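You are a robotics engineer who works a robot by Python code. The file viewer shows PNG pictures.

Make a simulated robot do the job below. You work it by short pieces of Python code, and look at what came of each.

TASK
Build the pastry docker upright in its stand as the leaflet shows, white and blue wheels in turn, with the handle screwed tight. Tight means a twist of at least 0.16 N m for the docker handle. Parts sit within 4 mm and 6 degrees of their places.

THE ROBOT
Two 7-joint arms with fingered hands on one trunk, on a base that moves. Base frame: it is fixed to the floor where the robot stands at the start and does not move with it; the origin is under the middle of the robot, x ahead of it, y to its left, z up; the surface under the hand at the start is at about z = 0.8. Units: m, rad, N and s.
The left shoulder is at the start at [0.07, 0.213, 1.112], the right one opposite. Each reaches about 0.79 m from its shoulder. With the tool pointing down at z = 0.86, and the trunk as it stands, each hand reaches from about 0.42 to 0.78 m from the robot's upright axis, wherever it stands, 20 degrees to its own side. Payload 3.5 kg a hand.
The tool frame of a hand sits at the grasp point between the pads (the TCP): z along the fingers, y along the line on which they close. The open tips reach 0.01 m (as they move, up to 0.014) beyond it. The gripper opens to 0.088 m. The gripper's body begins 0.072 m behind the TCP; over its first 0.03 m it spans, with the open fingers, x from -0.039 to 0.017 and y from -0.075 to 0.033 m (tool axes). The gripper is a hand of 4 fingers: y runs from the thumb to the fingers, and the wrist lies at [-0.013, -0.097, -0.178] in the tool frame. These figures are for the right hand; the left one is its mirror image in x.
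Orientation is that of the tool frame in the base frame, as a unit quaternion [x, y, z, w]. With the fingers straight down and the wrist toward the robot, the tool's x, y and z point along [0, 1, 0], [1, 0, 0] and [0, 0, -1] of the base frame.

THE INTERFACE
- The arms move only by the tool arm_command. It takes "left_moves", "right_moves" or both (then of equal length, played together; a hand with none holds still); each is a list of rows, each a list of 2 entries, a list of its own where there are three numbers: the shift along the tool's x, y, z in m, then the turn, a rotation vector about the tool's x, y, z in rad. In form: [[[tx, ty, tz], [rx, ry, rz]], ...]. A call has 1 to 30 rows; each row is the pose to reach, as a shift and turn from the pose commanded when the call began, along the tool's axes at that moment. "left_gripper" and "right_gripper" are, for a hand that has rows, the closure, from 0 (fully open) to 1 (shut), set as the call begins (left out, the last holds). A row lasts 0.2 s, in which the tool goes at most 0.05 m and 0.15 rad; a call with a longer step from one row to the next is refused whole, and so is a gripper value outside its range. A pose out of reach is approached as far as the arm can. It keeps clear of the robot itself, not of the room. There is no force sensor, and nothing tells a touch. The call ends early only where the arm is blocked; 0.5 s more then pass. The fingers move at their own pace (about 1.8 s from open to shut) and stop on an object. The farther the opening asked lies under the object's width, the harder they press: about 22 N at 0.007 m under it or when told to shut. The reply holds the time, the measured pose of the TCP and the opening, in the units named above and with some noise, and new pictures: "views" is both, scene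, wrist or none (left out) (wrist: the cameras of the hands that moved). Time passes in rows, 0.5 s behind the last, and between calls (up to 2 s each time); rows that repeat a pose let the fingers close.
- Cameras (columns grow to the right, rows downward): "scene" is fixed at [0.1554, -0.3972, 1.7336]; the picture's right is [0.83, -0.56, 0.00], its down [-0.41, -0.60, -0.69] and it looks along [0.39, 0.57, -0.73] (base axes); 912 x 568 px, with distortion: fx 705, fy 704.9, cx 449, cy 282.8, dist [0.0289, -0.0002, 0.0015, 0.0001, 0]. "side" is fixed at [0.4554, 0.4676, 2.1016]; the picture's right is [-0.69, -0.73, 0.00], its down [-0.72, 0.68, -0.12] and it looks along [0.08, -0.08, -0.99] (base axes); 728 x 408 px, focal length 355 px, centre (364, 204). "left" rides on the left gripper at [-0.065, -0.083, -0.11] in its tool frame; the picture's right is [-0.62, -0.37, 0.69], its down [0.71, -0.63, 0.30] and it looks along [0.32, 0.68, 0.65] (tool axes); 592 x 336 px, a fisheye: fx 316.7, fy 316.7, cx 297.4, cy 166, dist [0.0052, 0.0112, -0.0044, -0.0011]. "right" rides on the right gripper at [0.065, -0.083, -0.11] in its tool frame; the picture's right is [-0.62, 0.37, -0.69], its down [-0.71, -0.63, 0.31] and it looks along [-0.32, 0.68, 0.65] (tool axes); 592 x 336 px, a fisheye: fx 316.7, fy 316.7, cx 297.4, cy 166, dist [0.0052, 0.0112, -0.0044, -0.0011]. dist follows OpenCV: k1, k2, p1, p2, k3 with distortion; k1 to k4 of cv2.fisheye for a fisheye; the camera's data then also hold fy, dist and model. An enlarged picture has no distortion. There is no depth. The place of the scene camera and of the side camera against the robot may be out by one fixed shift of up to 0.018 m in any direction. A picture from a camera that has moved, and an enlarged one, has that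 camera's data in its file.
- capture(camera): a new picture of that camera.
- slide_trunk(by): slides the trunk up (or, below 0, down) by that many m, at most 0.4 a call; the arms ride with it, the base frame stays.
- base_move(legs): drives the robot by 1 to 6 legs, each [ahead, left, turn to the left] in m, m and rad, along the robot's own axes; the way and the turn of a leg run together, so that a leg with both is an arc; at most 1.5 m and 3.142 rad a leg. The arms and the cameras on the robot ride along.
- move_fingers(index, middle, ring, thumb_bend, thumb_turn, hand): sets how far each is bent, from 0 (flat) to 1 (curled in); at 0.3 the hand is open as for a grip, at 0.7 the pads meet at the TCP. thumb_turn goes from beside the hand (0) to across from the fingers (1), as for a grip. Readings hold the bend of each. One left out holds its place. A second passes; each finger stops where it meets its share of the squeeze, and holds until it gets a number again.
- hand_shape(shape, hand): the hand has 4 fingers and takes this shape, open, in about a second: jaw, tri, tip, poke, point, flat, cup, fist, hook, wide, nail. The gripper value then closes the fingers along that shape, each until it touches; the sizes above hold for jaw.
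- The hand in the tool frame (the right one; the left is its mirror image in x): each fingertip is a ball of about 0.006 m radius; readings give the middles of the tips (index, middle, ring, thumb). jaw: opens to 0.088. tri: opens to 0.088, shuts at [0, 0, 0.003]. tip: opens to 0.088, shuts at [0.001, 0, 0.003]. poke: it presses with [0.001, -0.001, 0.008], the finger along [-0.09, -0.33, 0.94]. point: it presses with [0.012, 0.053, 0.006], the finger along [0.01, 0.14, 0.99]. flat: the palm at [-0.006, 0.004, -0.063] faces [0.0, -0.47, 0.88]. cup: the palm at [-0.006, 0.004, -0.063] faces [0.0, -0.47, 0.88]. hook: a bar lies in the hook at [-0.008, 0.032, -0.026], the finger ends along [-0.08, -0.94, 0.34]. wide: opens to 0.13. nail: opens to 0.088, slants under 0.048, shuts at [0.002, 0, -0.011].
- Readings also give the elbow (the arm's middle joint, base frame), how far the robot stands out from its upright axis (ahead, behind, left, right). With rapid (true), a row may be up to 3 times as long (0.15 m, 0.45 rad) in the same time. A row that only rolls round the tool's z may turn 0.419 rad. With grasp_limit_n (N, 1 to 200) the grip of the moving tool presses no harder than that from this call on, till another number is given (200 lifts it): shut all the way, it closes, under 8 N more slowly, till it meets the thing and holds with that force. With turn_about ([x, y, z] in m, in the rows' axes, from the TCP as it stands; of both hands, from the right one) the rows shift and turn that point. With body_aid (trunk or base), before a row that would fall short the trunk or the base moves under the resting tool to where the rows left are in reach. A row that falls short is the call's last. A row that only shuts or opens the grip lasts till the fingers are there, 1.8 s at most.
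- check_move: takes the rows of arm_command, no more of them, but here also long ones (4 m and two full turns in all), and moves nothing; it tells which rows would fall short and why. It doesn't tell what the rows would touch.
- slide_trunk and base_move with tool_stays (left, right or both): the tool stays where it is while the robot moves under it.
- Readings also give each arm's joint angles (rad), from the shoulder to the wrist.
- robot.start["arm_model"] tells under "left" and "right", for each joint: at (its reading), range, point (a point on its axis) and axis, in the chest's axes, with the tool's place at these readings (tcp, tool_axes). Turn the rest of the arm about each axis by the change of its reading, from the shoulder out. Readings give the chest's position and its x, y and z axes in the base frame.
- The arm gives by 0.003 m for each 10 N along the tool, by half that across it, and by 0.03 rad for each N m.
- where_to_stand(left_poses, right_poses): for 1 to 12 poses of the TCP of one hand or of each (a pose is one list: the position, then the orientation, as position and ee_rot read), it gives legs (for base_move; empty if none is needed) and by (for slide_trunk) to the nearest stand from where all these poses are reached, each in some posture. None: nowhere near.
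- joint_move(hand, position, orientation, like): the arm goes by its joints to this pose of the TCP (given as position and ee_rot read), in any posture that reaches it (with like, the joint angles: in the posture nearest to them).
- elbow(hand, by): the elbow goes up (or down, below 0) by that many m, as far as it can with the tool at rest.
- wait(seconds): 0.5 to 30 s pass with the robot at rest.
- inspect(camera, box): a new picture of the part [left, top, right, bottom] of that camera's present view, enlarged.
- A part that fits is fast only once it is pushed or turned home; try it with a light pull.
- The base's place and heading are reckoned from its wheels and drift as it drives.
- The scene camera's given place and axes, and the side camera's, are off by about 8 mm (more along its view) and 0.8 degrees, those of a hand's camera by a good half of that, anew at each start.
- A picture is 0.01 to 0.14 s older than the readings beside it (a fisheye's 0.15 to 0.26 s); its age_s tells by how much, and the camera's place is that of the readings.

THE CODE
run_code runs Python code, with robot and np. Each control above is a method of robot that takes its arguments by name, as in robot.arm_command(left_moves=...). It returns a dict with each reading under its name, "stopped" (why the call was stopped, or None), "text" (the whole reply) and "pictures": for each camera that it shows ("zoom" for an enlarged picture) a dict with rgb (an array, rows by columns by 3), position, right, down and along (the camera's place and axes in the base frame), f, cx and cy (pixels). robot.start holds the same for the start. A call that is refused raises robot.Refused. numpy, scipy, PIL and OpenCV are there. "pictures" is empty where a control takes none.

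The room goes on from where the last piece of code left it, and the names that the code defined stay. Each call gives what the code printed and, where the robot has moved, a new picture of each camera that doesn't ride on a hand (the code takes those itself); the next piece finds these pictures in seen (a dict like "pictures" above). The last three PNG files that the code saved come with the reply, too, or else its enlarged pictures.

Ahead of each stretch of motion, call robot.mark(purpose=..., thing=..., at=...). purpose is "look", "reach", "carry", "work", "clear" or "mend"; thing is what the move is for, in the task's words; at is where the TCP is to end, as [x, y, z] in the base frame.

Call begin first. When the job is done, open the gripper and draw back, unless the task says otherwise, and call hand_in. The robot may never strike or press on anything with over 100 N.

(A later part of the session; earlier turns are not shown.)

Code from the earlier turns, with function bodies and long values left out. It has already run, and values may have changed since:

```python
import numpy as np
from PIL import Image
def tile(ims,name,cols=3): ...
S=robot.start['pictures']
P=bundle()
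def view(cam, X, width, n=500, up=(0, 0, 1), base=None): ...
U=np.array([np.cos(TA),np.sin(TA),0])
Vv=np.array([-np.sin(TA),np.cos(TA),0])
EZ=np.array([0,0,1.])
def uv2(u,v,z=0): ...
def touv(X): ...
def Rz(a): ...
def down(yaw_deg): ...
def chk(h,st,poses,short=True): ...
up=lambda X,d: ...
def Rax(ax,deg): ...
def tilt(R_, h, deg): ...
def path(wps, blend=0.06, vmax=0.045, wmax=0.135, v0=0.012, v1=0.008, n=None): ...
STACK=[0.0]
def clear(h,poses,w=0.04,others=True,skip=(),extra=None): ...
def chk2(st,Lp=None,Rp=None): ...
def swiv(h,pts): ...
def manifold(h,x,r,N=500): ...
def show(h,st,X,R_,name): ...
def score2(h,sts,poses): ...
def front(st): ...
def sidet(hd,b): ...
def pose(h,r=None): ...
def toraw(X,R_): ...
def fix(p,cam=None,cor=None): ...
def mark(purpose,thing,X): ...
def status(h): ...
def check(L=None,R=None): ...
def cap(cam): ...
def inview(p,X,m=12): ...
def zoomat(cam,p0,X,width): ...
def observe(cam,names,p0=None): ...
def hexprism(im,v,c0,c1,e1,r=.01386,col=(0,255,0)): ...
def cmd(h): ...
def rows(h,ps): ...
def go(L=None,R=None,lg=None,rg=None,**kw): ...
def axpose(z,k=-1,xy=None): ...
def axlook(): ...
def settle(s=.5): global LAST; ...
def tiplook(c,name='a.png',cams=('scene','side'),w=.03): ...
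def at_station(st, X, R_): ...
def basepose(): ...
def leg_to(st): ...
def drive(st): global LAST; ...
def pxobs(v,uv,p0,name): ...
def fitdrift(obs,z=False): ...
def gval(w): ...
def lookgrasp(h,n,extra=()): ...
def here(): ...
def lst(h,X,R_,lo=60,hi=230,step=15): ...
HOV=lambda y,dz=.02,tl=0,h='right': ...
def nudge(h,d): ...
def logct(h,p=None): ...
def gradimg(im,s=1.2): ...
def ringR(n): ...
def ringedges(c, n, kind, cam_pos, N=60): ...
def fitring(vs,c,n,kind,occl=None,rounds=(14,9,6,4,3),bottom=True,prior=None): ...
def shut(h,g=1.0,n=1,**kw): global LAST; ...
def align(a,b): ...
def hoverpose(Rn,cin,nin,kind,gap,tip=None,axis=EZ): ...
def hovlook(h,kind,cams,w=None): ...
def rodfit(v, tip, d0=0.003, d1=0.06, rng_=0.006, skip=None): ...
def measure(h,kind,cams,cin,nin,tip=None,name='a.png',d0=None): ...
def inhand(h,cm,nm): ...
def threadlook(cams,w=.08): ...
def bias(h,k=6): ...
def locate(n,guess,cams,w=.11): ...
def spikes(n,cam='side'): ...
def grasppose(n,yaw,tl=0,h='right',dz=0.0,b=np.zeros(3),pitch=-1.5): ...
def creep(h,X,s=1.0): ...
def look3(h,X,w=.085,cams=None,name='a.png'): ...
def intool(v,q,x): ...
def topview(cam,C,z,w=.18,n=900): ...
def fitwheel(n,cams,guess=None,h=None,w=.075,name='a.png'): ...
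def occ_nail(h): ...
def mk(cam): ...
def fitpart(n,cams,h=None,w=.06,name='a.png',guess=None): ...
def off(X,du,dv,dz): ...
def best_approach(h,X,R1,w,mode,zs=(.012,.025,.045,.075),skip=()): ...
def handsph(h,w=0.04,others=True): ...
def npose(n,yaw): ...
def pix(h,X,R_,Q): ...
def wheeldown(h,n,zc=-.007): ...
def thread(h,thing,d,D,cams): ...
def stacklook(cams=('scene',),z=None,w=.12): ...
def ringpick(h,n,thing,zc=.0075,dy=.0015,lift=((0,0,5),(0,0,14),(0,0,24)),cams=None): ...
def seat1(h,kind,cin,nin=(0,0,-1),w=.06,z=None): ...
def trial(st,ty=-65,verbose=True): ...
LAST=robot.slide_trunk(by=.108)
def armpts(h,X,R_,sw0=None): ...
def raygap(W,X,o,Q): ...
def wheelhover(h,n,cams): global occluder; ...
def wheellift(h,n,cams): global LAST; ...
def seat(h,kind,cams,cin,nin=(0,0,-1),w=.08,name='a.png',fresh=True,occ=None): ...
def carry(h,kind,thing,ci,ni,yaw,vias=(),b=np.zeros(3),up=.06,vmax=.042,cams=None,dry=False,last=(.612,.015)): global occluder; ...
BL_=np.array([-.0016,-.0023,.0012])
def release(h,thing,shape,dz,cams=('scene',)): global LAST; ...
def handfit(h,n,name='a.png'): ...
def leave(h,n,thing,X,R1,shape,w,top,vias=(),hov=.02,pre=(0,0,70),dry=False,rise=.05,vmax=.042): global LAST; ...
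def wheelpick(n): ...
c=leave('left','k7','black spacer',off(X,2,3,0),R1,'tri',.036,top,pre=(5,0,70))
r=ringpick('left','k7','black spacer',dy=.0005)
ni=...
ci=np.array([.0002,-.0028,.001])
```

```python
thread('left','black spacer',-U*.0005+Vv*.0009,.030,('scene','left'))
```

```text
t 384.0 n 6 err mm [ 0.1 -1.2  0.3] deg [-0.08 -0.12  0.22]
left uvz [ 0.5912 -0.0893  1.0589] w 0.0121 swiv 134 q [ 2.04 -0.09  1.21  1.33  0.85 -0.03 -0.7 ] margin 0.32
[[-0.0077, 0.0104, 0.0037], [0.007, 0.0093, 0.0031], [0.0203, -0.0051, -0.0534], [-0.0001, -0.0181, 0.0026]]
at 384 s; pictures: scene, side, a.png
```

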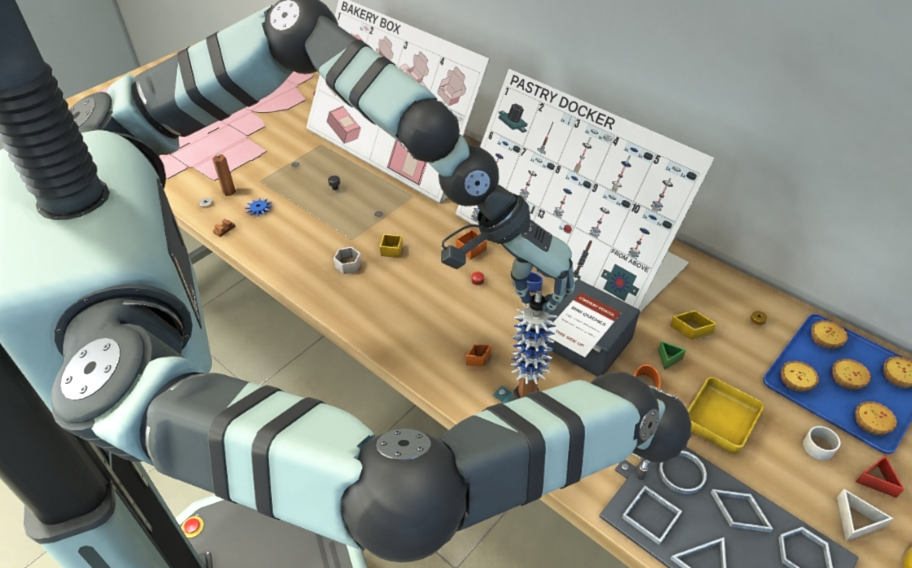

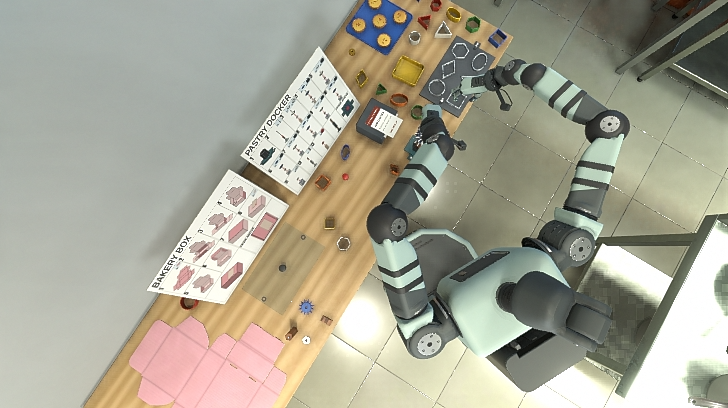

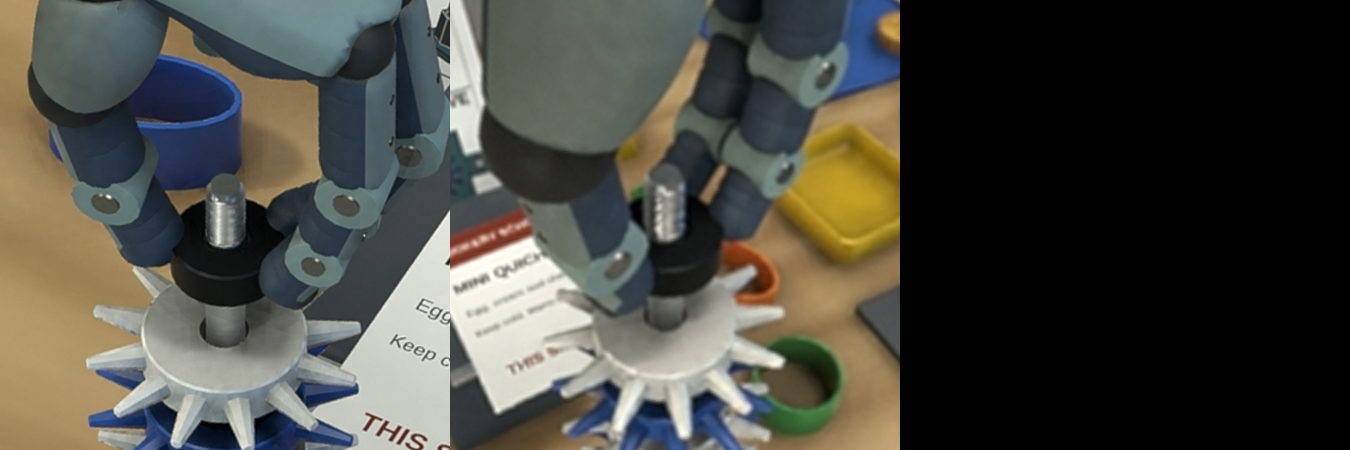

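```python
mark('clear','black spacer',cmd('left')[0])
shut('left',gval(.036),2);STACK[0]+=.009
S['scene']=cap('scene');S['side']=cap('side');stacklook(w=.14)
cw,o=fitwheel('blueA',('scene','side'),name='c.png');print(touv(P['blueA']))
top=(np.r_[uv2(.62,.02)[:2],1.10],down(-63))
for yaw in(-58,-28,2,32,62,92):
    X,R1=npose('blueA',yaw);print(yaw,clear('left',[(X+EZ*z,R1) for z in(0,.02,.05,.08)],.047,'nail',skip=('table','blueA'))[:3])
    VI=[(np.r_[uv2(.70,.25)[:2],1.04],down(-45),.1),(np.r_[uv2(.70,.5)[:2],.96],down((yaw-45)/2+10),.1)]
    a,b=leave('left','blueA','blue wheel',X,R1,'nail',.047,top,vias=VI,pre=(5,-15,60),dry=True,vmax=.047)
    w=armpts('left',X,R1)
    if w: print([touv(x).round(3).tolist() for x in w[0][3:]],w[1:])
tile([Image.fromarray(view(c_,P['blueA'],.3,600)['rgb']) for c_ in('scene','side')],'a.png',2)
```

```text
t 385.7 w 0.0354 [[-0.0084, 0.023, 0.0036], [-0.0007, -0.0251, 0.0033]] None z 0.2597
scene [0.6228 0.6247 0.8091] spike 17.0 556
side [0.6226 0.6248 0.8091] spike 17.0 478
joint [0.6226 0.6248 0.8091] q 0.9569502962268833
[0.6227 0.6246 0.8043]
-58 [(-10.9, 'handle', 0, 22), (19.1, 'pane', 0, 3), (32.7, 'rest', 0, 14)]
6 19 OK
[(33.4, 'stack', 0, 10), (35.4, 'rod', 0, 37)] [(80.0, 'rod', 0, 3), (86.2, 'stack', 0, 0)] [(5.0, 'handle', 18, 22), (18.0, 'table', 18, 0), (30.1, 'pane', 18, 3)] open [(92.6, 'rod', 0, 3), (94.2, 'stack', 0, 1)]
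[[0.461, 0.706, 1.237], [0.543, 0.725, 1.03], [0.582, 0.713, 0.97], [0.6, 0.685, 0.926]] (np.float64(154.86707102853475), np.float64(0.7923005279091699))
-28 [(5.6, 'pane', 0, 3), (8.9, 'rest', 0, 13), (12.6, 'handle', 0, 22)]
6 19 OK
[(33.4, 'stack', 0, 10), (35.4, 'rod', 0, 37)] [(80.0, 'rod', 0, 3), (86.2, 'stack', 0, 0)] [(15.6, 'rest', 18, 13), (18.0, 'table', 18, 0), (21.8, 'pane', 18, 2)] open [(92.6, 'rod', 0, 3), (94.2, 'stack', 0, 1)]
[[0.469, 0.7, 1.248], [0.506, 0.704, 1.028], [0.543, 0.681, 0.97], [0.572, 0.666, 0.926]] (np.float64(161.3841461873797), np.float64(0.6671237999399577))
2 [(-3.6, 'rest', 0, 13), (2.3, 'pane', 0, 3), (38.1, 'handle', 0, 20)]
6 19 OK
[(33.4, 'stack', 0, 10), (35.4, 'rod', 0, 37)] [(80.0, 'rod', 0, 3), (86.2, 'stack', 0, 0)] [(8.9, 'rest', 18, 13), (18.0, 'table', 18, 0), (19.8, 'pane', 18, 1)] open [(92.6, 'rod', 0, 3), (94.2, 'stack', 0, 1)]
[[0.58, 0.6, 1.235], [0.513, 0.667, 1.033], [0.525, 0.634, 0.97], [0.559, 0.635, 0.926]] (np.float64(196.6032866531931), np.float64(0.5333748557894236))
32 [(6.0, 'pane', 0, 3), (12.5, 'rest', 0, 13), (35.3, 'handle', 0, 33)]
6 20 OK
[(33.4, 'stack', 0, 10), (35.4, 'rod', 0, 37)] [(80.0, 'rod', 0, 3), (86.2, 'stack', 0, 0)] [(18.0, 'table', 19, 0), (18.4, 'rest', 19, 13), (22.1, 'pane', 19, 2)] open [(92.5, 'rod', 0, 3), (94.1, 'stack', 0, 1)]
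[[0.602, 0.353, 1.126], [0.566, 0.548, 1.024], [0.534, 0.584, 0.97], [0.562, 0.602, 0.926]] (np.float64(255.35946891475112), np.float64(0.4213000144031773))
62 [(19.9, 'pane', 0, 3), (30.8, 'rest', 0, 31), (37.2, 'handle', 0, 6)]
6 24 OK
[(33.4, 'stack', 0, 10), (35.4, 'rod', 0, 37)] [(80.0, 'rod', 0, 3), (86.2, 'stack', 0, 0)] [(18.0, 'table', 23, 0), (30.8, 'pane', 23, 3), (36.6, 'handle', 23, 6)] open [(92.1, 'rod', 0, 3), (93.9, 'stack', 0, 1)]
[[0.559, 0.629, 1.227], [0.596, 0.525, 1.033], [0.566, 0.545, 0.97], [0.582, 0.574, 0.926]] (np.float64(158.97981483078425), np.float64(0.4800012841283987))
92 [(21.8, 'handle', 0, 6), (23.3, 'rest', 0, 31), (38.0, 'pane', 0, 13)]
6 27 OK
[(33.4, 'stack', 0, 10), (35.4, 'rod', 0, 37)] [(80.0, 'rod', 0, 3), (86.2, 'stack', 0, 0)] [(18.0, 'table', 26, 0), (20.6, 'handle', 26, 6), (33.9, 'rest', 26, 31)] open [(92.7, 'rod', 0, 3), (94.3, 'stack', 0, 1)]
[[0.615, 0.514, 1.249], [0.628, 0.486, 1.028], [0.613, 0.527, 0.97], [0.612, 0.56, 0.926]] (np.float64(183.5572152335099), np.float64(0.596769106927695))
at 386 s; pictures: scene, side, b.png, c.png, a.png
```

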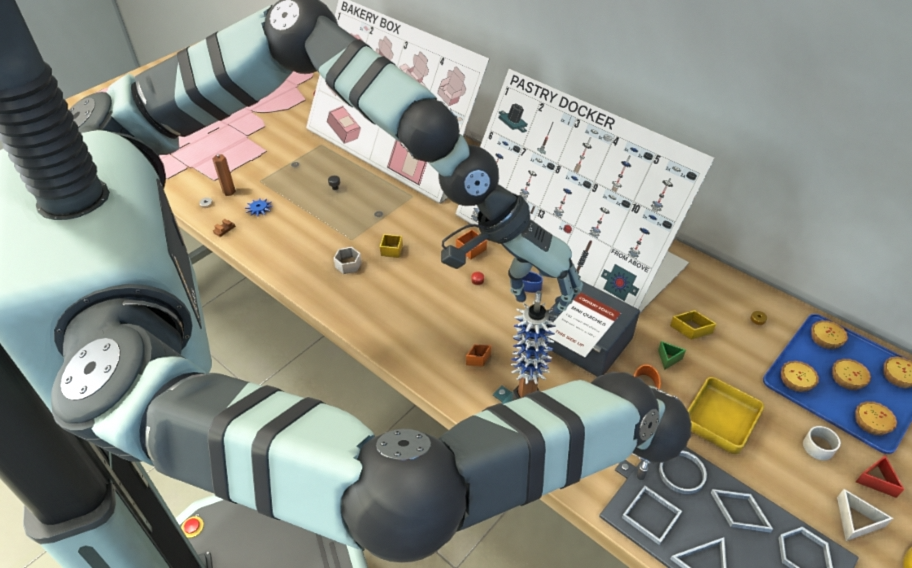

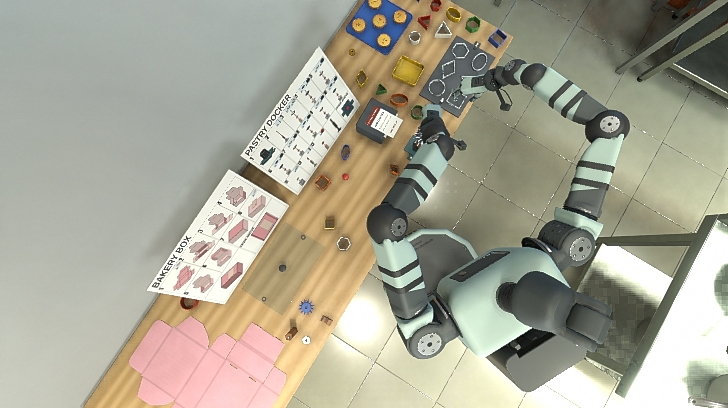

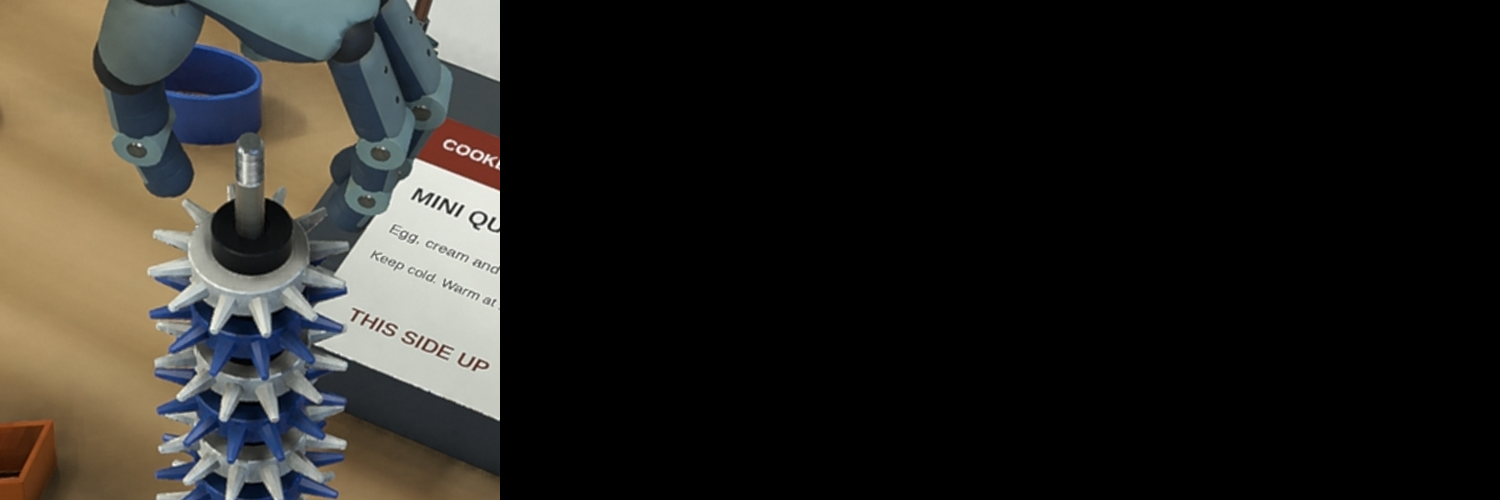

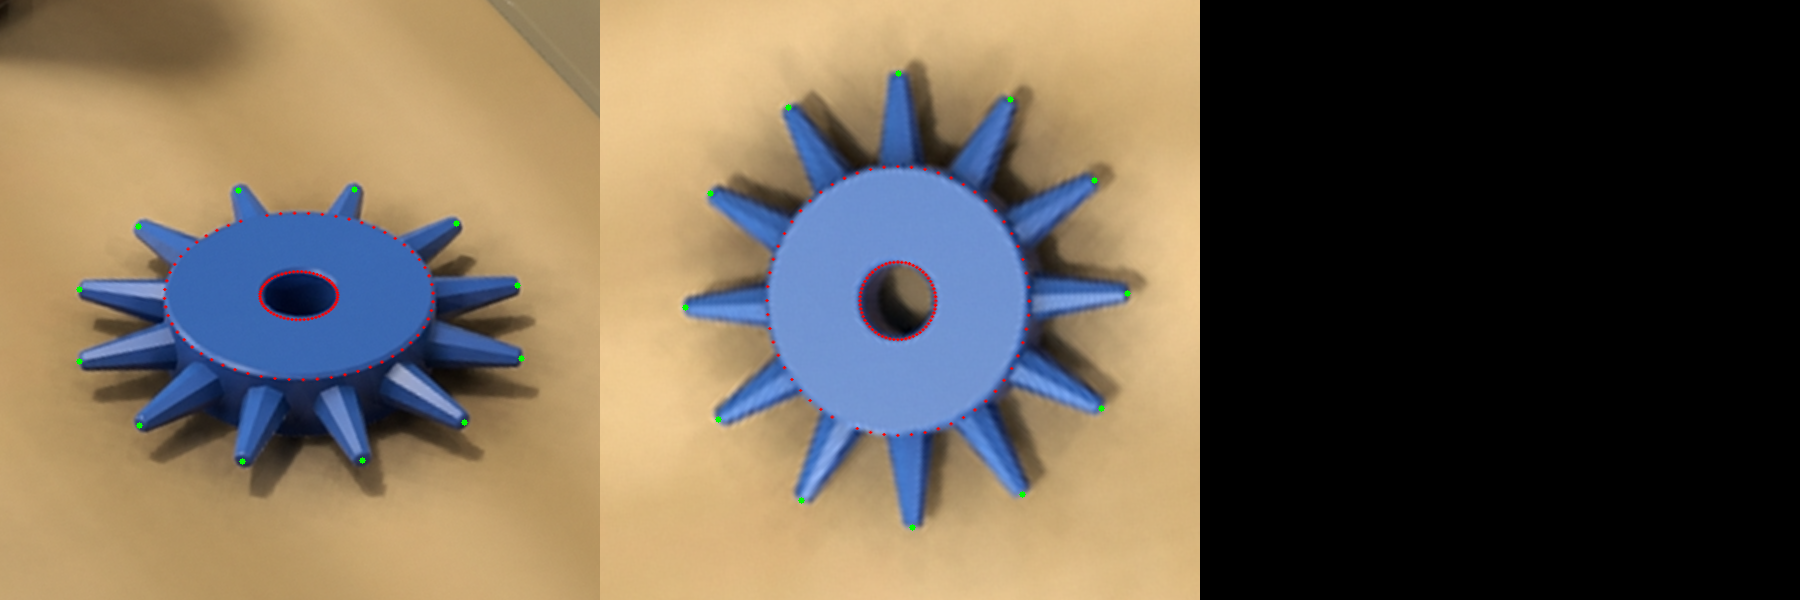

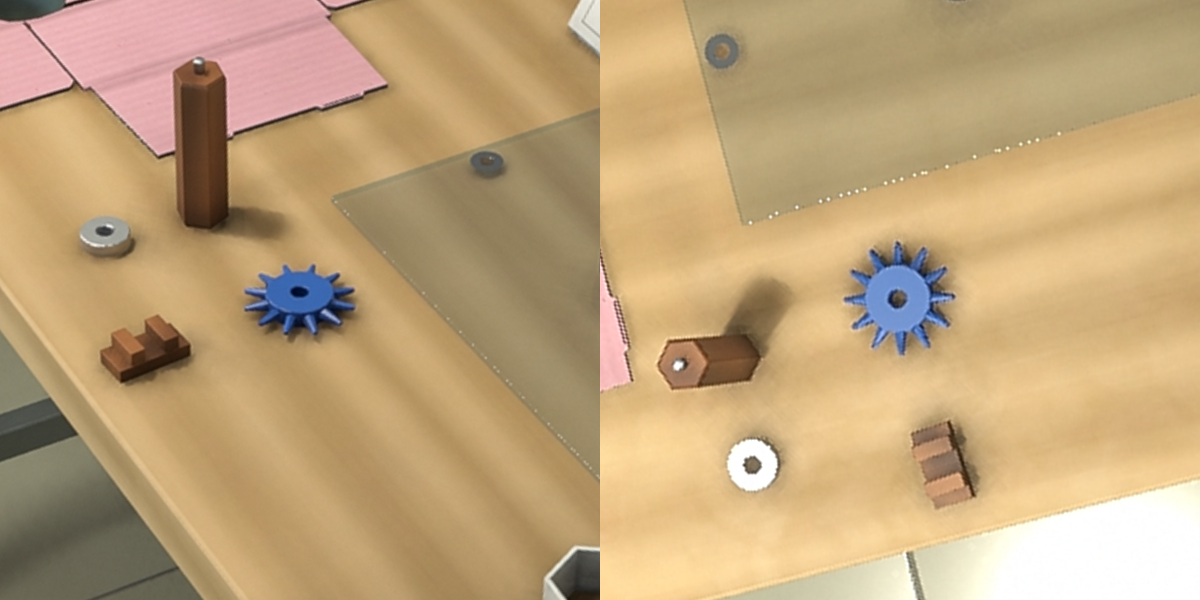

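```python
yaw=62;X,R1=npose('blueA',yaw)
VI=[(np.r_[uv2(.70,.25)[:2],1.04],down(-35),.1),(np.r_[uv2(.69,.49)[:2],.96],down(25),.1)]
a,b=leave('left','blueA','blue wheel',X,R1,'nail',.047,top,vias=VI,pre=(5,-15,60),dry=True,vmax=.047)
ck=check(L=a[1::2]+b+[(off(X,0,0,-3),R1)]);print(ck)
if ck=='OK': c=leave('left','blueA','blue wheel',off(X,2,2,0),R1,'nail',.047,top,vias=VI,pre=(5,-15,60),vmax=.047)
```

```text
6 23 OK
[(33.4, 'stack', 0, 10), (35.4, 'rod', 0, 37)] [(80.0, 'rod', 0, 3), (86.2, 'stack', 0, 0)] [(18.0, 'table', 22, 0), (30.8, 'pane', 22, 3), (36.6, 'handle', 22, 6)] open [(92.7, 'rod', 0, 3), (94.2, 'stack', 0, 1)]
OK
6 23 OK
[(33.4, 'stack', 0, 10), (35.4, 'rod', 0, 37)] [(80.0, 'rod', 0, 3), (86.2, 'stack', 0, 0)] [(18.0, 'table', 22, 0), (29.5, 'pane', 22, 3), (36.1, 'handle', 22, 6)] open [(92.7, 'rod', 0, 3), (94.2, 'stack', 0, 1)]
t 394.1 n 23 err mm [-2.3 -0.7 -0.7] deg [-0.07  0.35 -0.13]
left uvz [0.6223 0.6266 0.8117] w 0.0489 swiv 153 q [ 2.23  1.27 -0.02  2.08  1.06  0.76  0.74] margin 0.41
P in tool [-1.  -1.5  7.4] by hand camera [0.  0.2 2.7] q 0.69 yaw 61.9 [[-0.0008, 0.0305, -0.0099], [0.0073, -0.0032, -0.0405], [0.0002, -0.0295, -0.0108]]
at 395 s; pictures: scene, side, a.png
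```

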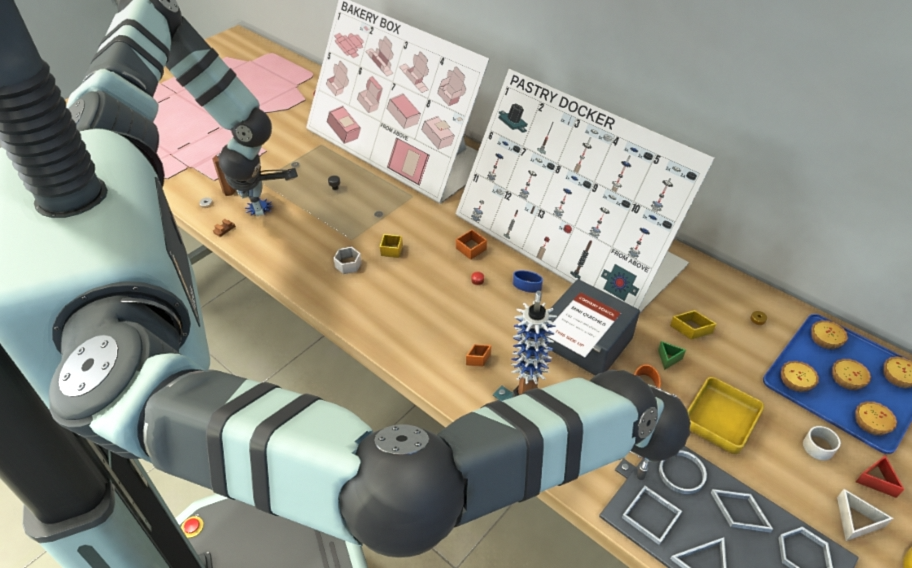

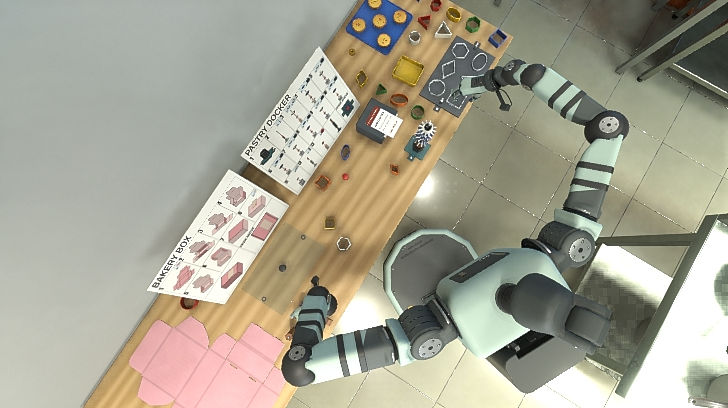

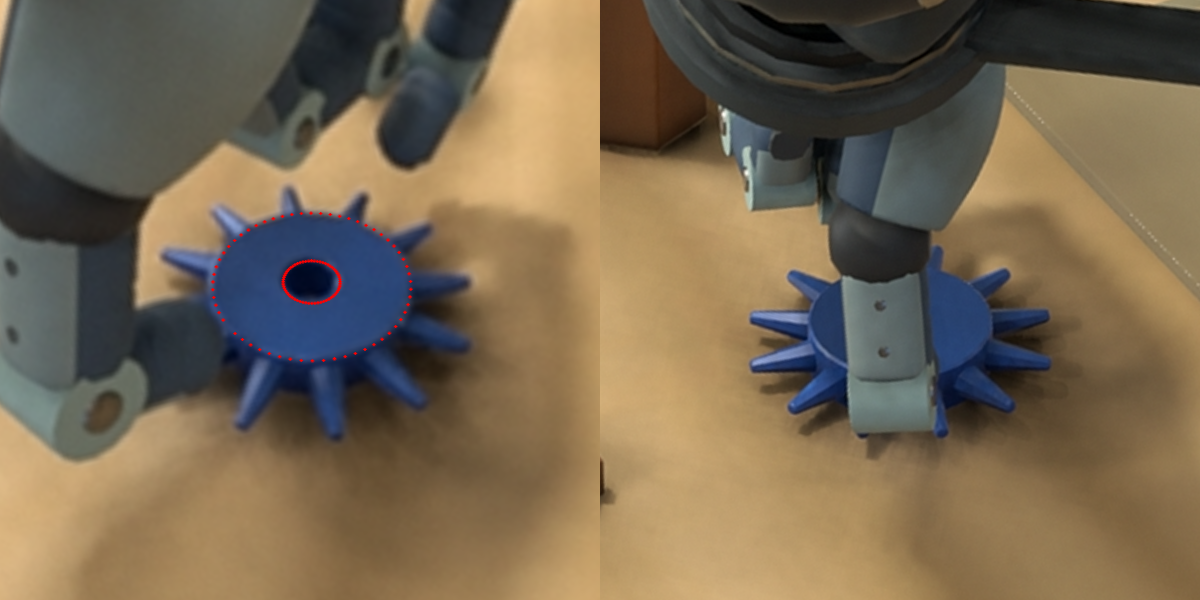

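```python
P['blueA']=c-pose('left')[1][:,0]*.0008
def wheelpick(n,cams=('left','scene')):
    wheeldown('left',n,-.0075)
    shut('left',1.0,3,grasp_limit_n=5)
    tp=np.array(LAST['left_fingertips']);s=tp[0,1]-tp[3,1];print('span',s*1e3,tp.round(4).tolist())
    look3('left',P[n],.11,name='c.png')
    if not .047<s<.052: print('NOT LIFTED');return None
    ci,ni=wheellift('left',n,cams)
    return seat('left',n[0],cams,np.array([ci[0],ci[1],-.0102]),np.array([.08,-.04,-.995]),name='b.png')
r=wheelpick('blueA',('left',));print(r)
if r is not None:
    VI2=VI[::-1]
    ps=carry('left','b','blue wheel',r[0],r[1],-65,b=BL_,vias=VI2,dry=True,vmax=.045)
```

```text
t 395.5 n 3 err mm [-1.6 -2.3  4.1] deg [ 0.13  0.1  -0.13]
left uvz [0.6233 0.6246 0.796 ] w 0.0457 swiv 155 q [2.06 1.25 0.09 2.03 1.   0.77 0.74] margin 0.47
[0.0004, 0.03, -0.0108] [0.0005, -0.0292, -0.0112] TCP h -3.4 wheel in tool [ 0.8  1.4 -8.3]
t 396.8 w 0.0392 [[-0.0008, 0.0243, -0.011], [-0.0015, -0.0267, -0.0124]] None z -0.0056
span 51.00000000000001 [[-0.0008, 0.0243, -0.011], [0.0073, -0.0032, -0.0405], [0.021, -0.0067, -0.0471], [-0.0015, -0.0267, -0.0124]]
t 397.9 n 3 err mm [-1.6 -1.1 -0.9] deg [-0.2   0.25 -0.02]
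left uvz [0.6236 0.6258 0.815 ] w 0.031 swiv 152 q [ 2.27  1.28 -0.03  2.09  1.08  0.76  0.74] margin 0.38
span 47.4
   left [  0.2  -3.6 -10. ] [ 0.057 -0.059 -0.997] q 0.61
tips [[-0.0021, 0.0186, -0.0088], [0.0073, -0.0032, -0.0405], [-0.0015, -0.0288, -0.0113]] 0.031 t 397.9
   left [ -0.7  -5.3 -10. ] [ 0.07  -0.04  -0.997] q 0.75
tips [[-0.0013, 0.0178, -0.0088], [0.0073, -0.0032, -0.0405], [-0.0012, -0.0297, -0.0094]] 0.0325 t 398.9
   left [ -0.8  -5.3 -10.2] [ 0.072 -0.042 -0.997] q 0.77
tips [[-0.0013, 0.0178, -0.0088], [0.0073, -0.0032, -0.0405], [-0.0012, -0.0297, -0.0094]] 0.0325 t 398.9
(array([-0.0008, -0.0053, -0.0102]), array([ 0.0717, -0.0423, -0.9965]))
25 OK [(18.4, 'rod', 23, 10), (40.0, 'handle', 0, 32), (45.3, 'stack', 23, 0)] load [(20.3, 'rod', 19, 34), (30.5, 'stack', 19, 34)]
at 399 s; pictures: scene, side, c.png, a.png, b.png
```

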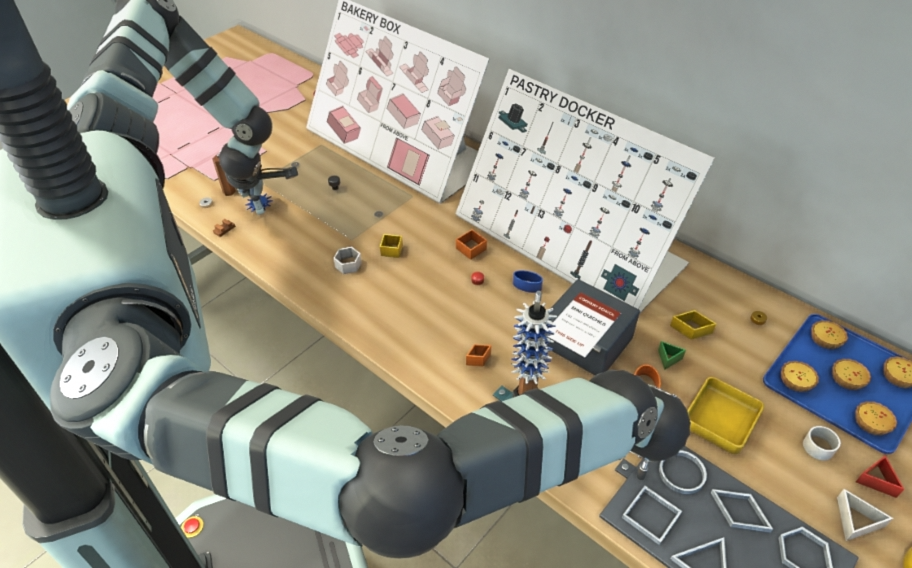

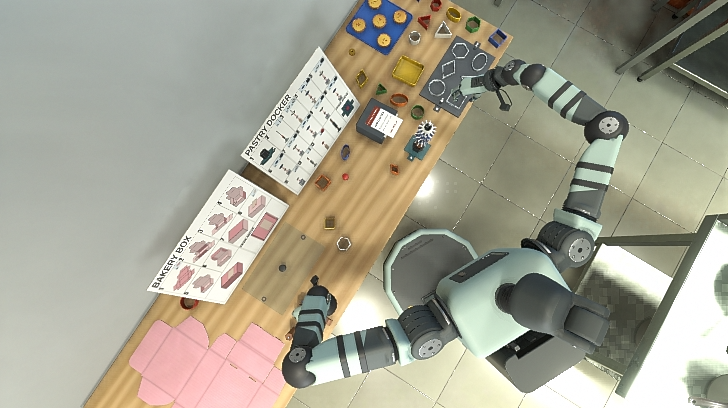

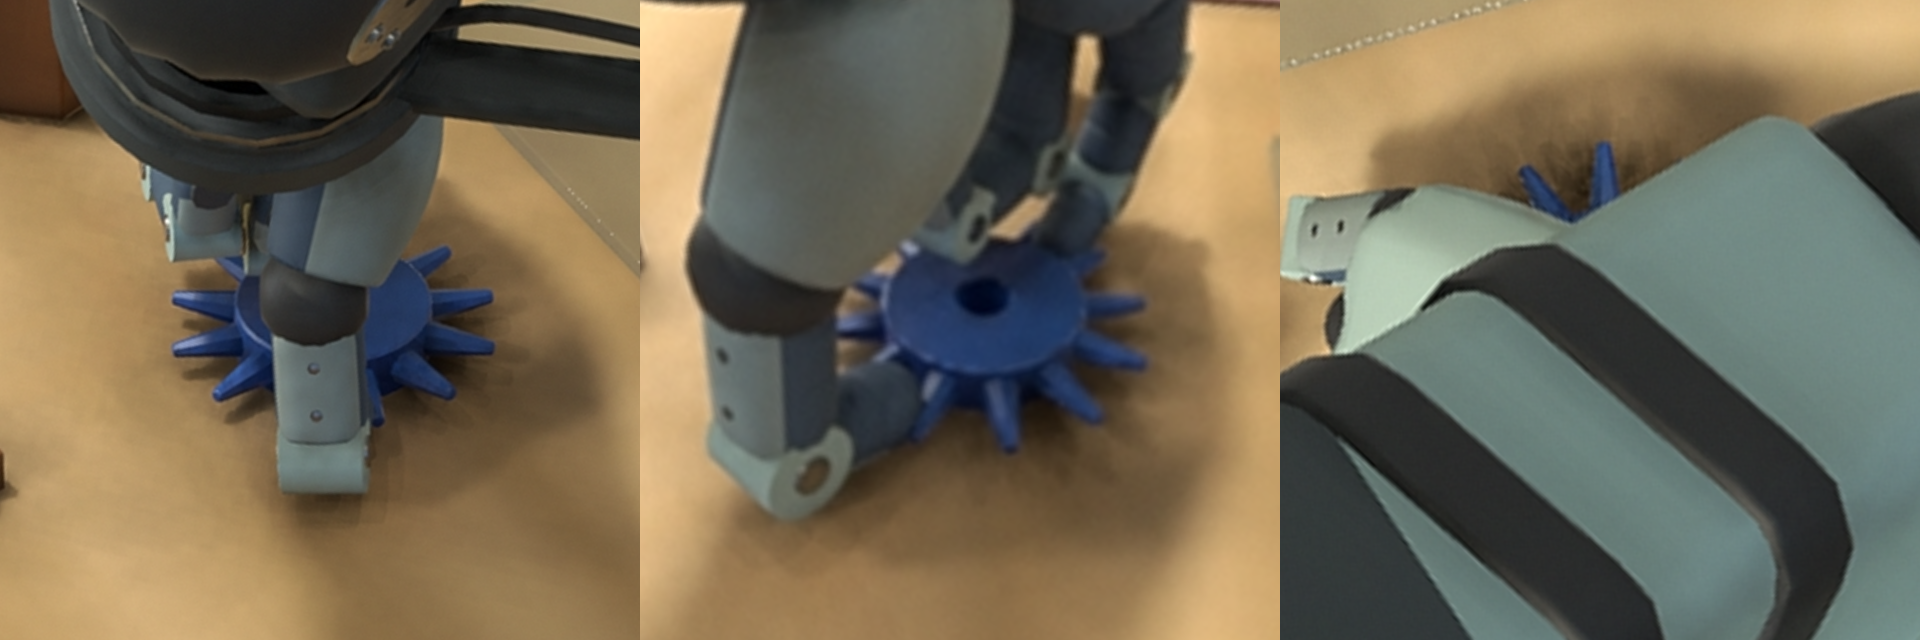

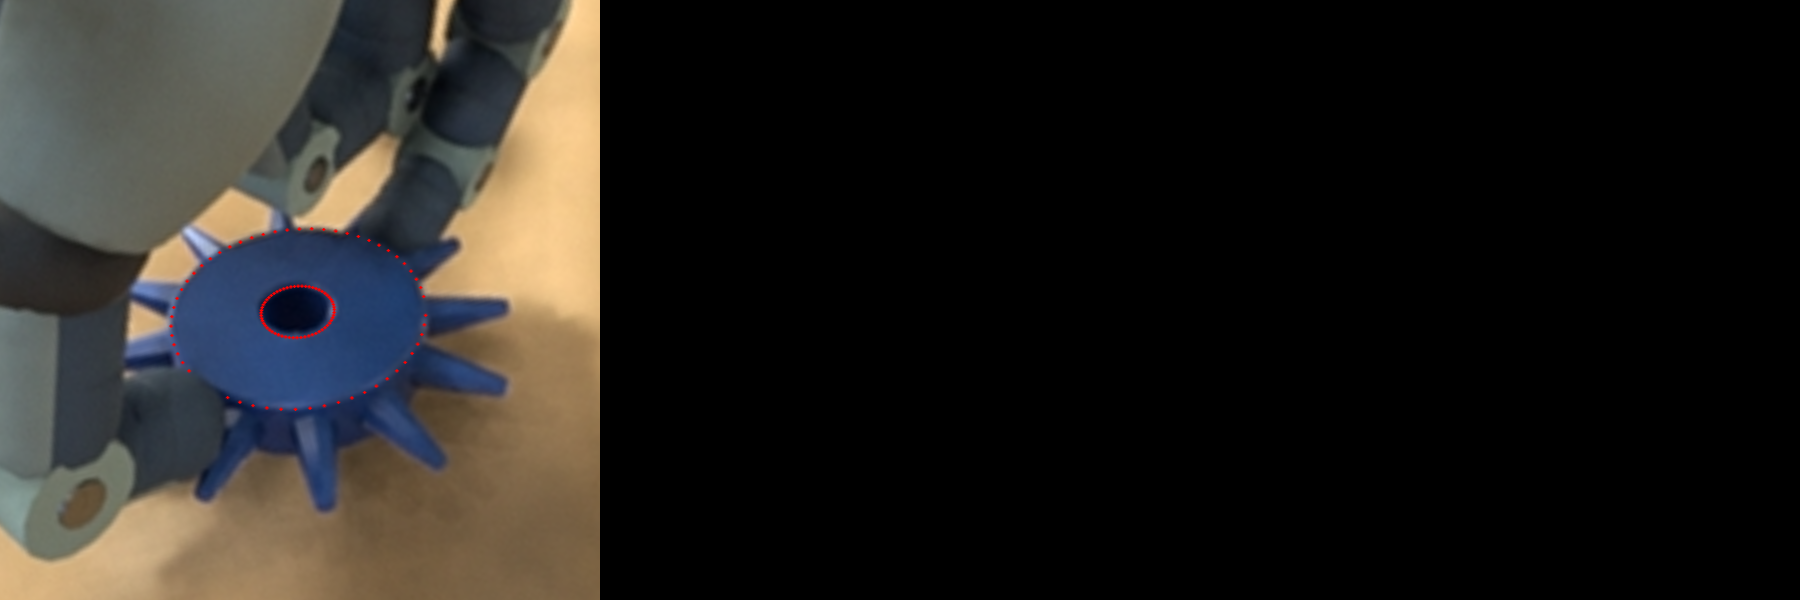

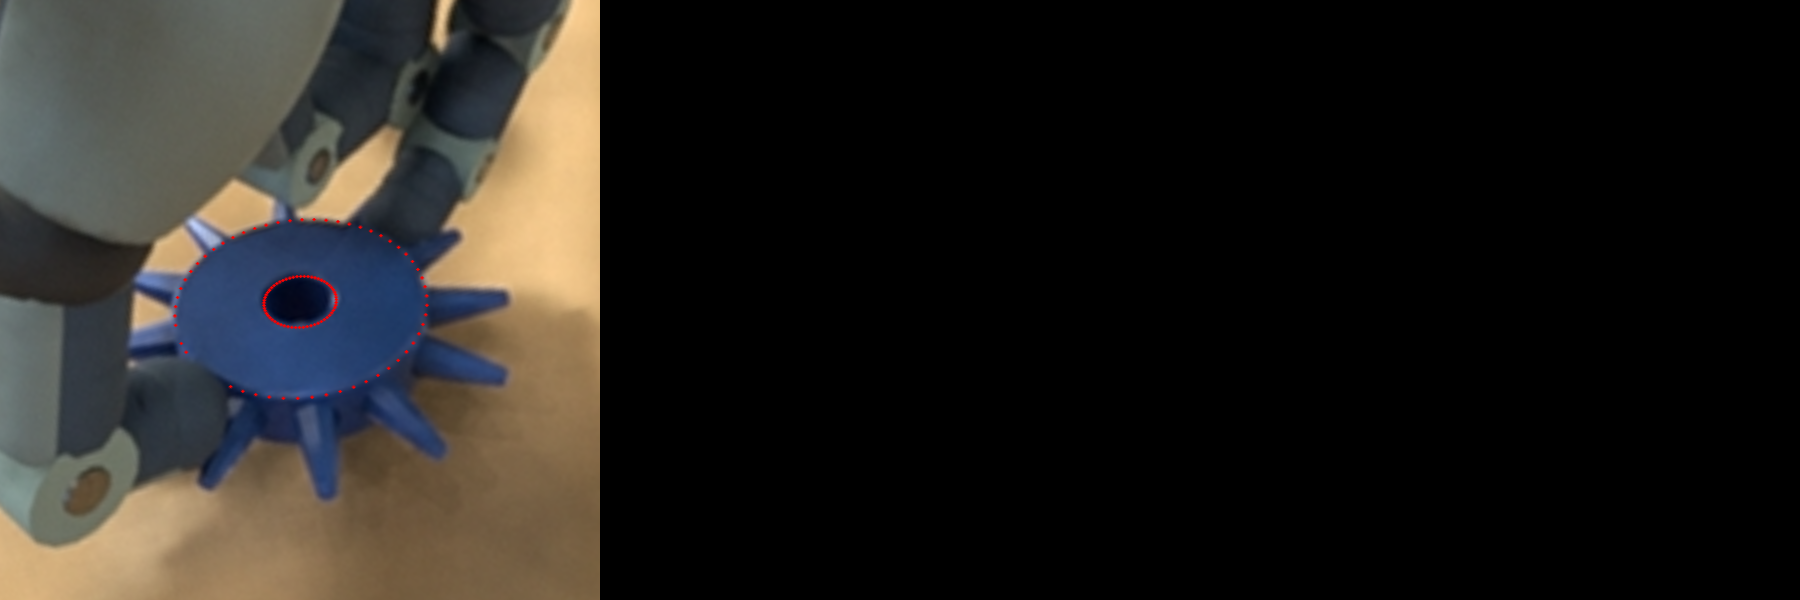

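```python
ci=np.array([-.0002,-.0045,-.0102]);ni=r[1]
m=carry('left','b','blue wheel',ci,ni,-65,b=BL_,vias=VI2,vmax=.045)
```

```text
25 OK [(18.9, 'rod', 23, 10), (40.0, 'handle', 0, 32), (45.3, 'stack', 23, 0)] load [(20.2, 'rod', 19, 34), (30.5, 'stack', 19, 34)]
t 404.9 n 25 err mm [1.  0.9 1.7] deg [-0.11 -0.11  0.01]
left uvz [ 0.5946 -0.0891  1.0796] w 0.0322 swiv 156 q [ 2.26 -0.23  0.9   1.29  0.6  -0.31 -0.49] margin 0.17
left rod off 6.6 slope -0.025 sc 16 ring-rod lateral -10.1 tilt [2.3 1. ] q 0.66
scene rod off -0.2 slope 0.010 sc 15 ring-rod lateral -0.3 tilt [3.5 0.4] q 0.93
offset uv mm [10.   6.6] gap [ 2.5 -3.3] by arm [3.2 2.4 8.6]
[[-0.0011, 0.0165, -0.0091], [0.0068, -0.0036, -0.0399], [-0.0012, -0.0297, -0.0094]]
at 405 s; pictures: scene, side, a.png
```

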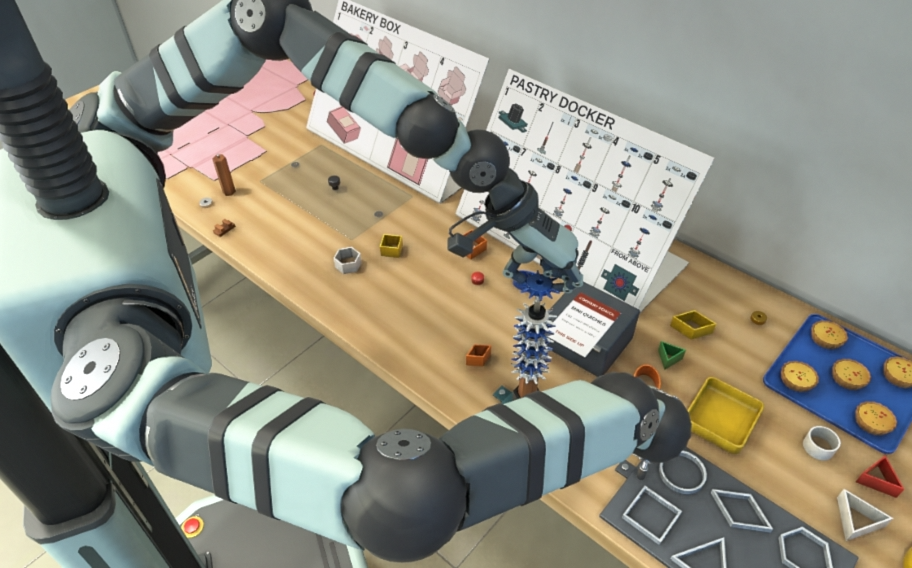

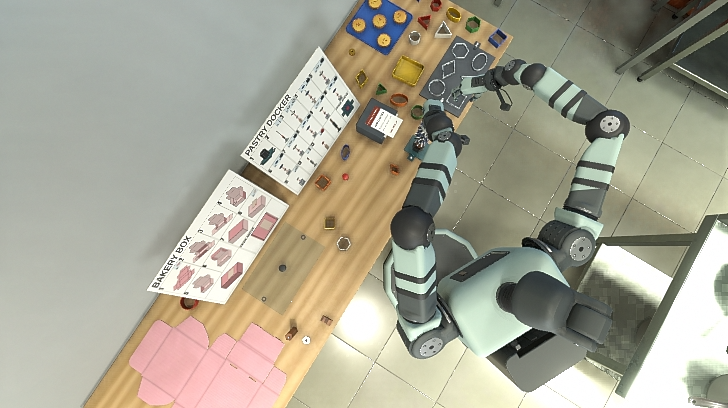

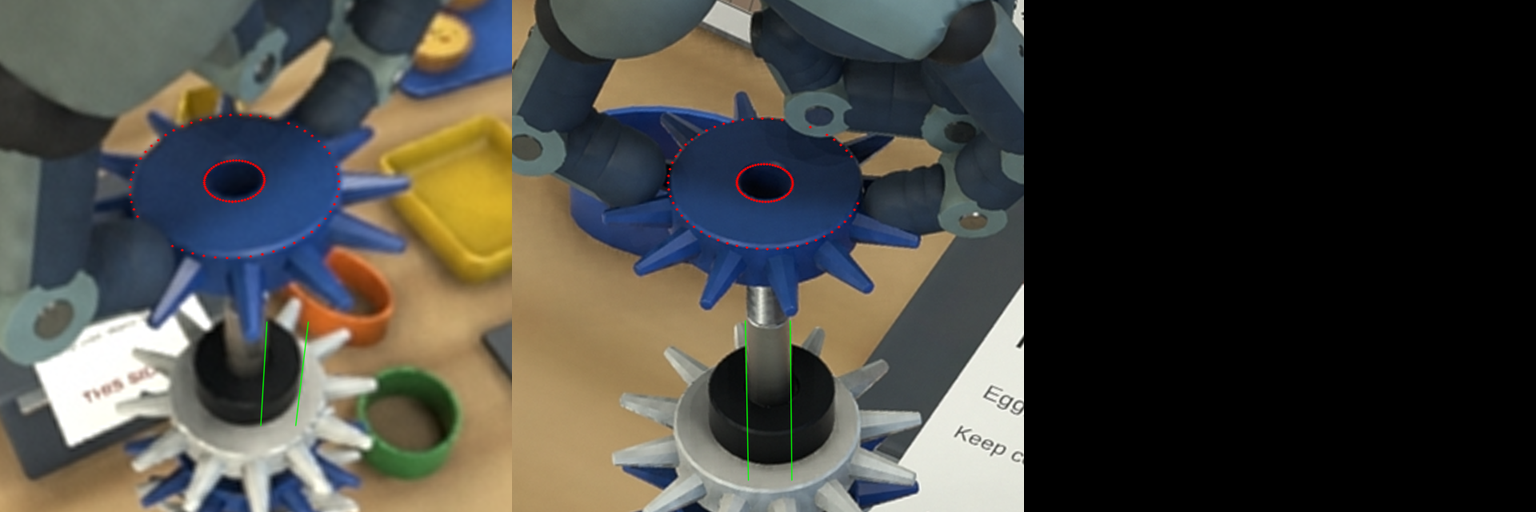

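```python
thread('left','blue wheel',U*.0006-Vv*.0005,.024,('scene','left'))
```

```text
t 406.9 n 6 err mm [ 0.7 -1.3  2.2] deg [-0.22 -0.15  0.  ]
left uvz [ 0.5945 -0.0917  1.0561] w 0.0318 swiv 156 q [ 2.22 -0.24  0.88  1.29  0.58 -0.26 -0.48] margin 0.16
[[-0.0011, 0.0165, -0.0091], [0.0068, -0.0036, -0.0399], [0.0215, -0.0082, -0.0466], [-0.0013, -0.0297, -0.0109]]
at 407 s; pictures: scene, side, a.png
```

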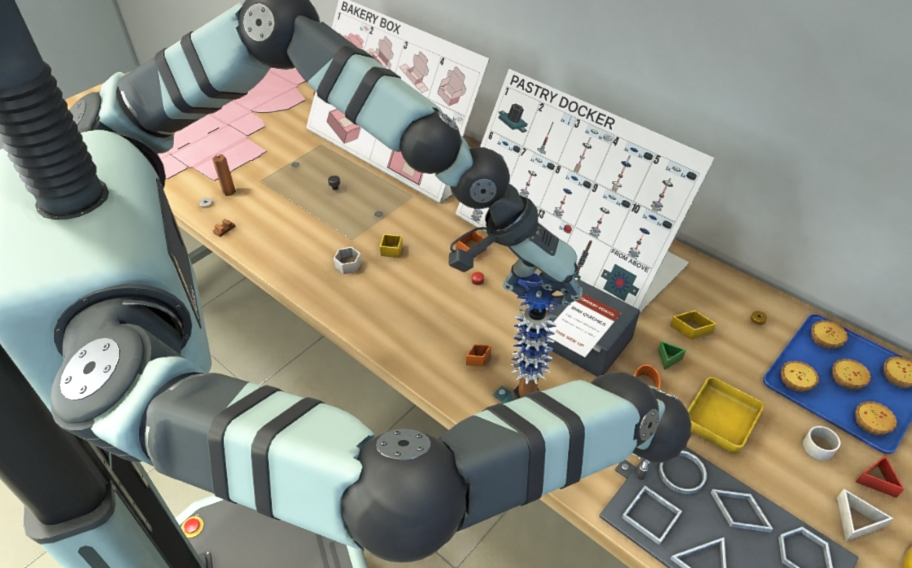

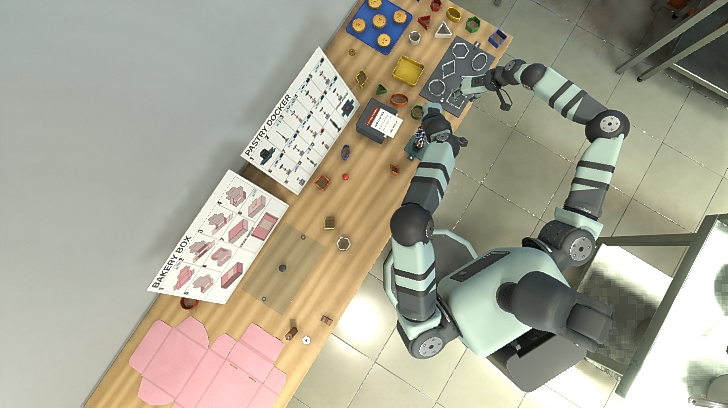

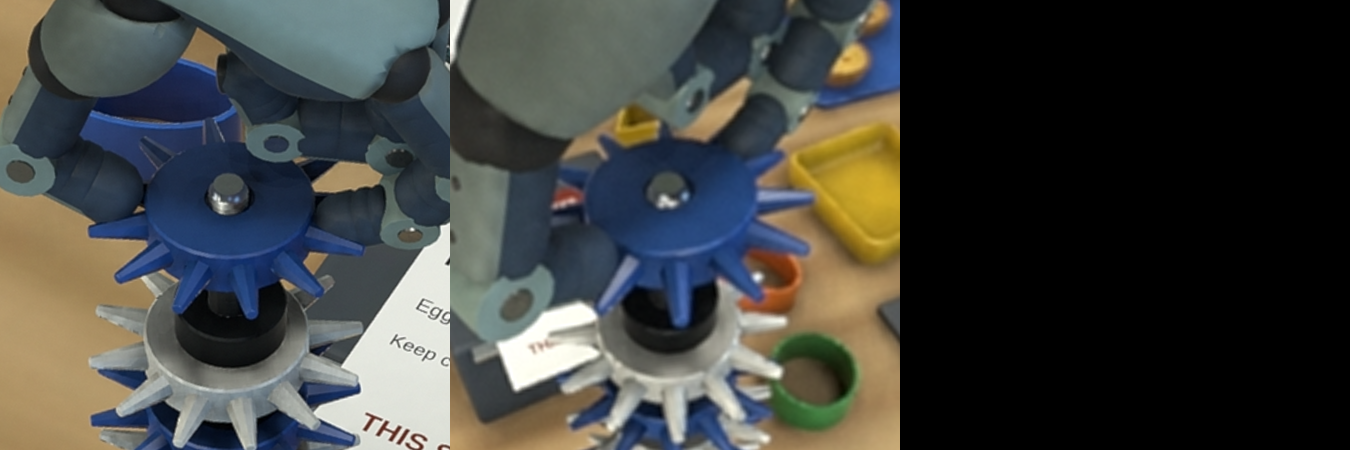

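```python
release('left','blue wheel','nail',.0097)
cg=fitpart('greyL',('scene','side'),name='c.png')
top=(np.r_[uv2(.62,.02)[:2],1.10],down(-63))
for yaw in(-80,-60,-40,20,40,55,70,85,100):
    X,R1=grasppose('greyL',yaw,2.5,'left',dz=.0003,pitch=-.7);print(yaw,clear('left',[(X+EZ*z,R1) for z in(0,.02,.05,.08,.1)],.039,'tri',skip=('table','greyL'))[:2])
    w=armpts('left',X,R1)
    if w: print('    ',[touv(x).round(3).tolist() for x in w[0][3:]],np.round(w[1:],2))
```

```text
407.8 [0.1492]
greyL [0.5607 0.7197 0.8072] was [0.5606 0.7191 0.8035] q 0.52
-80 [(3.3, 'handle', 0, 39), (38.4, 'rest', 0, 3)]
     [[0.456, 0.709, 1.23], [0.5, 0.814, 1.038], [0.548, 0.817, 0.984], [0.556, 0.785, 0.941]] [170.62   0.81]
-60 [(1.3, 'handle', 0, 38), (42.8, 'rest', 0, 4)]
     [[0.439, 0.715, 1.24], [0.467, 0.807, 1.038], [0.515, 0.807, 0.984], [0.534, 0.779, 0.941]] [171.03   0.76]
-40 [(4.1, 'handle', 0, 38), (50.2, 'rest', 0, 4)]
     [[0.433, 0.716, 1.25], [0.442, 0.791, 1.04], [0.488, 0.786, 0.984], [0.515, 0.766, 0.941]] [173.7    0.71]
20 [(6.3, 'handle', 0, 6), (52.1, 'rest', 0, 15)]
     [[0.531, 0.656, 1.247], [0.446, 0.715, 1.049], [0.466, 0.69, 0.984], [0.497, 0.703, 0.941]] [199.32   0.52]
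40 [(11.5, 'handle', 0, 6), (42.5, 'rest', 0, 15)]
     [[0.584, 0.416, 1.054], [0.527, 0.631, 1.033], [0.482, 0.659, 0.984], [0.506, 0.682, 0.941]] [-80.6    0.46]
55 [(14.6, 'handle', 0, 9), (37.3, 'rest', 0, 15)]
     [[0.559, 0.369, 1.031], [0.539, 0.591, 1.019], [0.5, 0.641, 0.984], [0.518, 0.669, 0.941]] [-71.48   0.43]
70 [(17.8, 'handle', 0, 9), (34.6, 'rest', 0, 15)]
     [[0.433, 0.719, 1.221], [0.547, 0.63, 1.052], [0.522, 0.628, 0.984], [0.532, 0.66, 0.941]] [144.99   0.47]
85 [(18.4, 'handle', 0, 30), (34.8, 'rest', 0, 15)]
     [[0.526, 0.659, 1.253], [0.579, 0.598, 1.045], [0.547, 0.621, 0.984], [0.548, 0.655, 0.941]] [168.72   0.52]
100 [(16.6, 'handle', 0, 31), (37.7, 'rest', 0, 14)]
     [[0.56, 0.622, 1.259], [0.601, 0.588, 1.042], [0.573, 0.621, 0.984], [0.565, 0.653, 0.941]] [177.61   0.59]
at 411 s; pictures: scene, side, b.png, c.png
```

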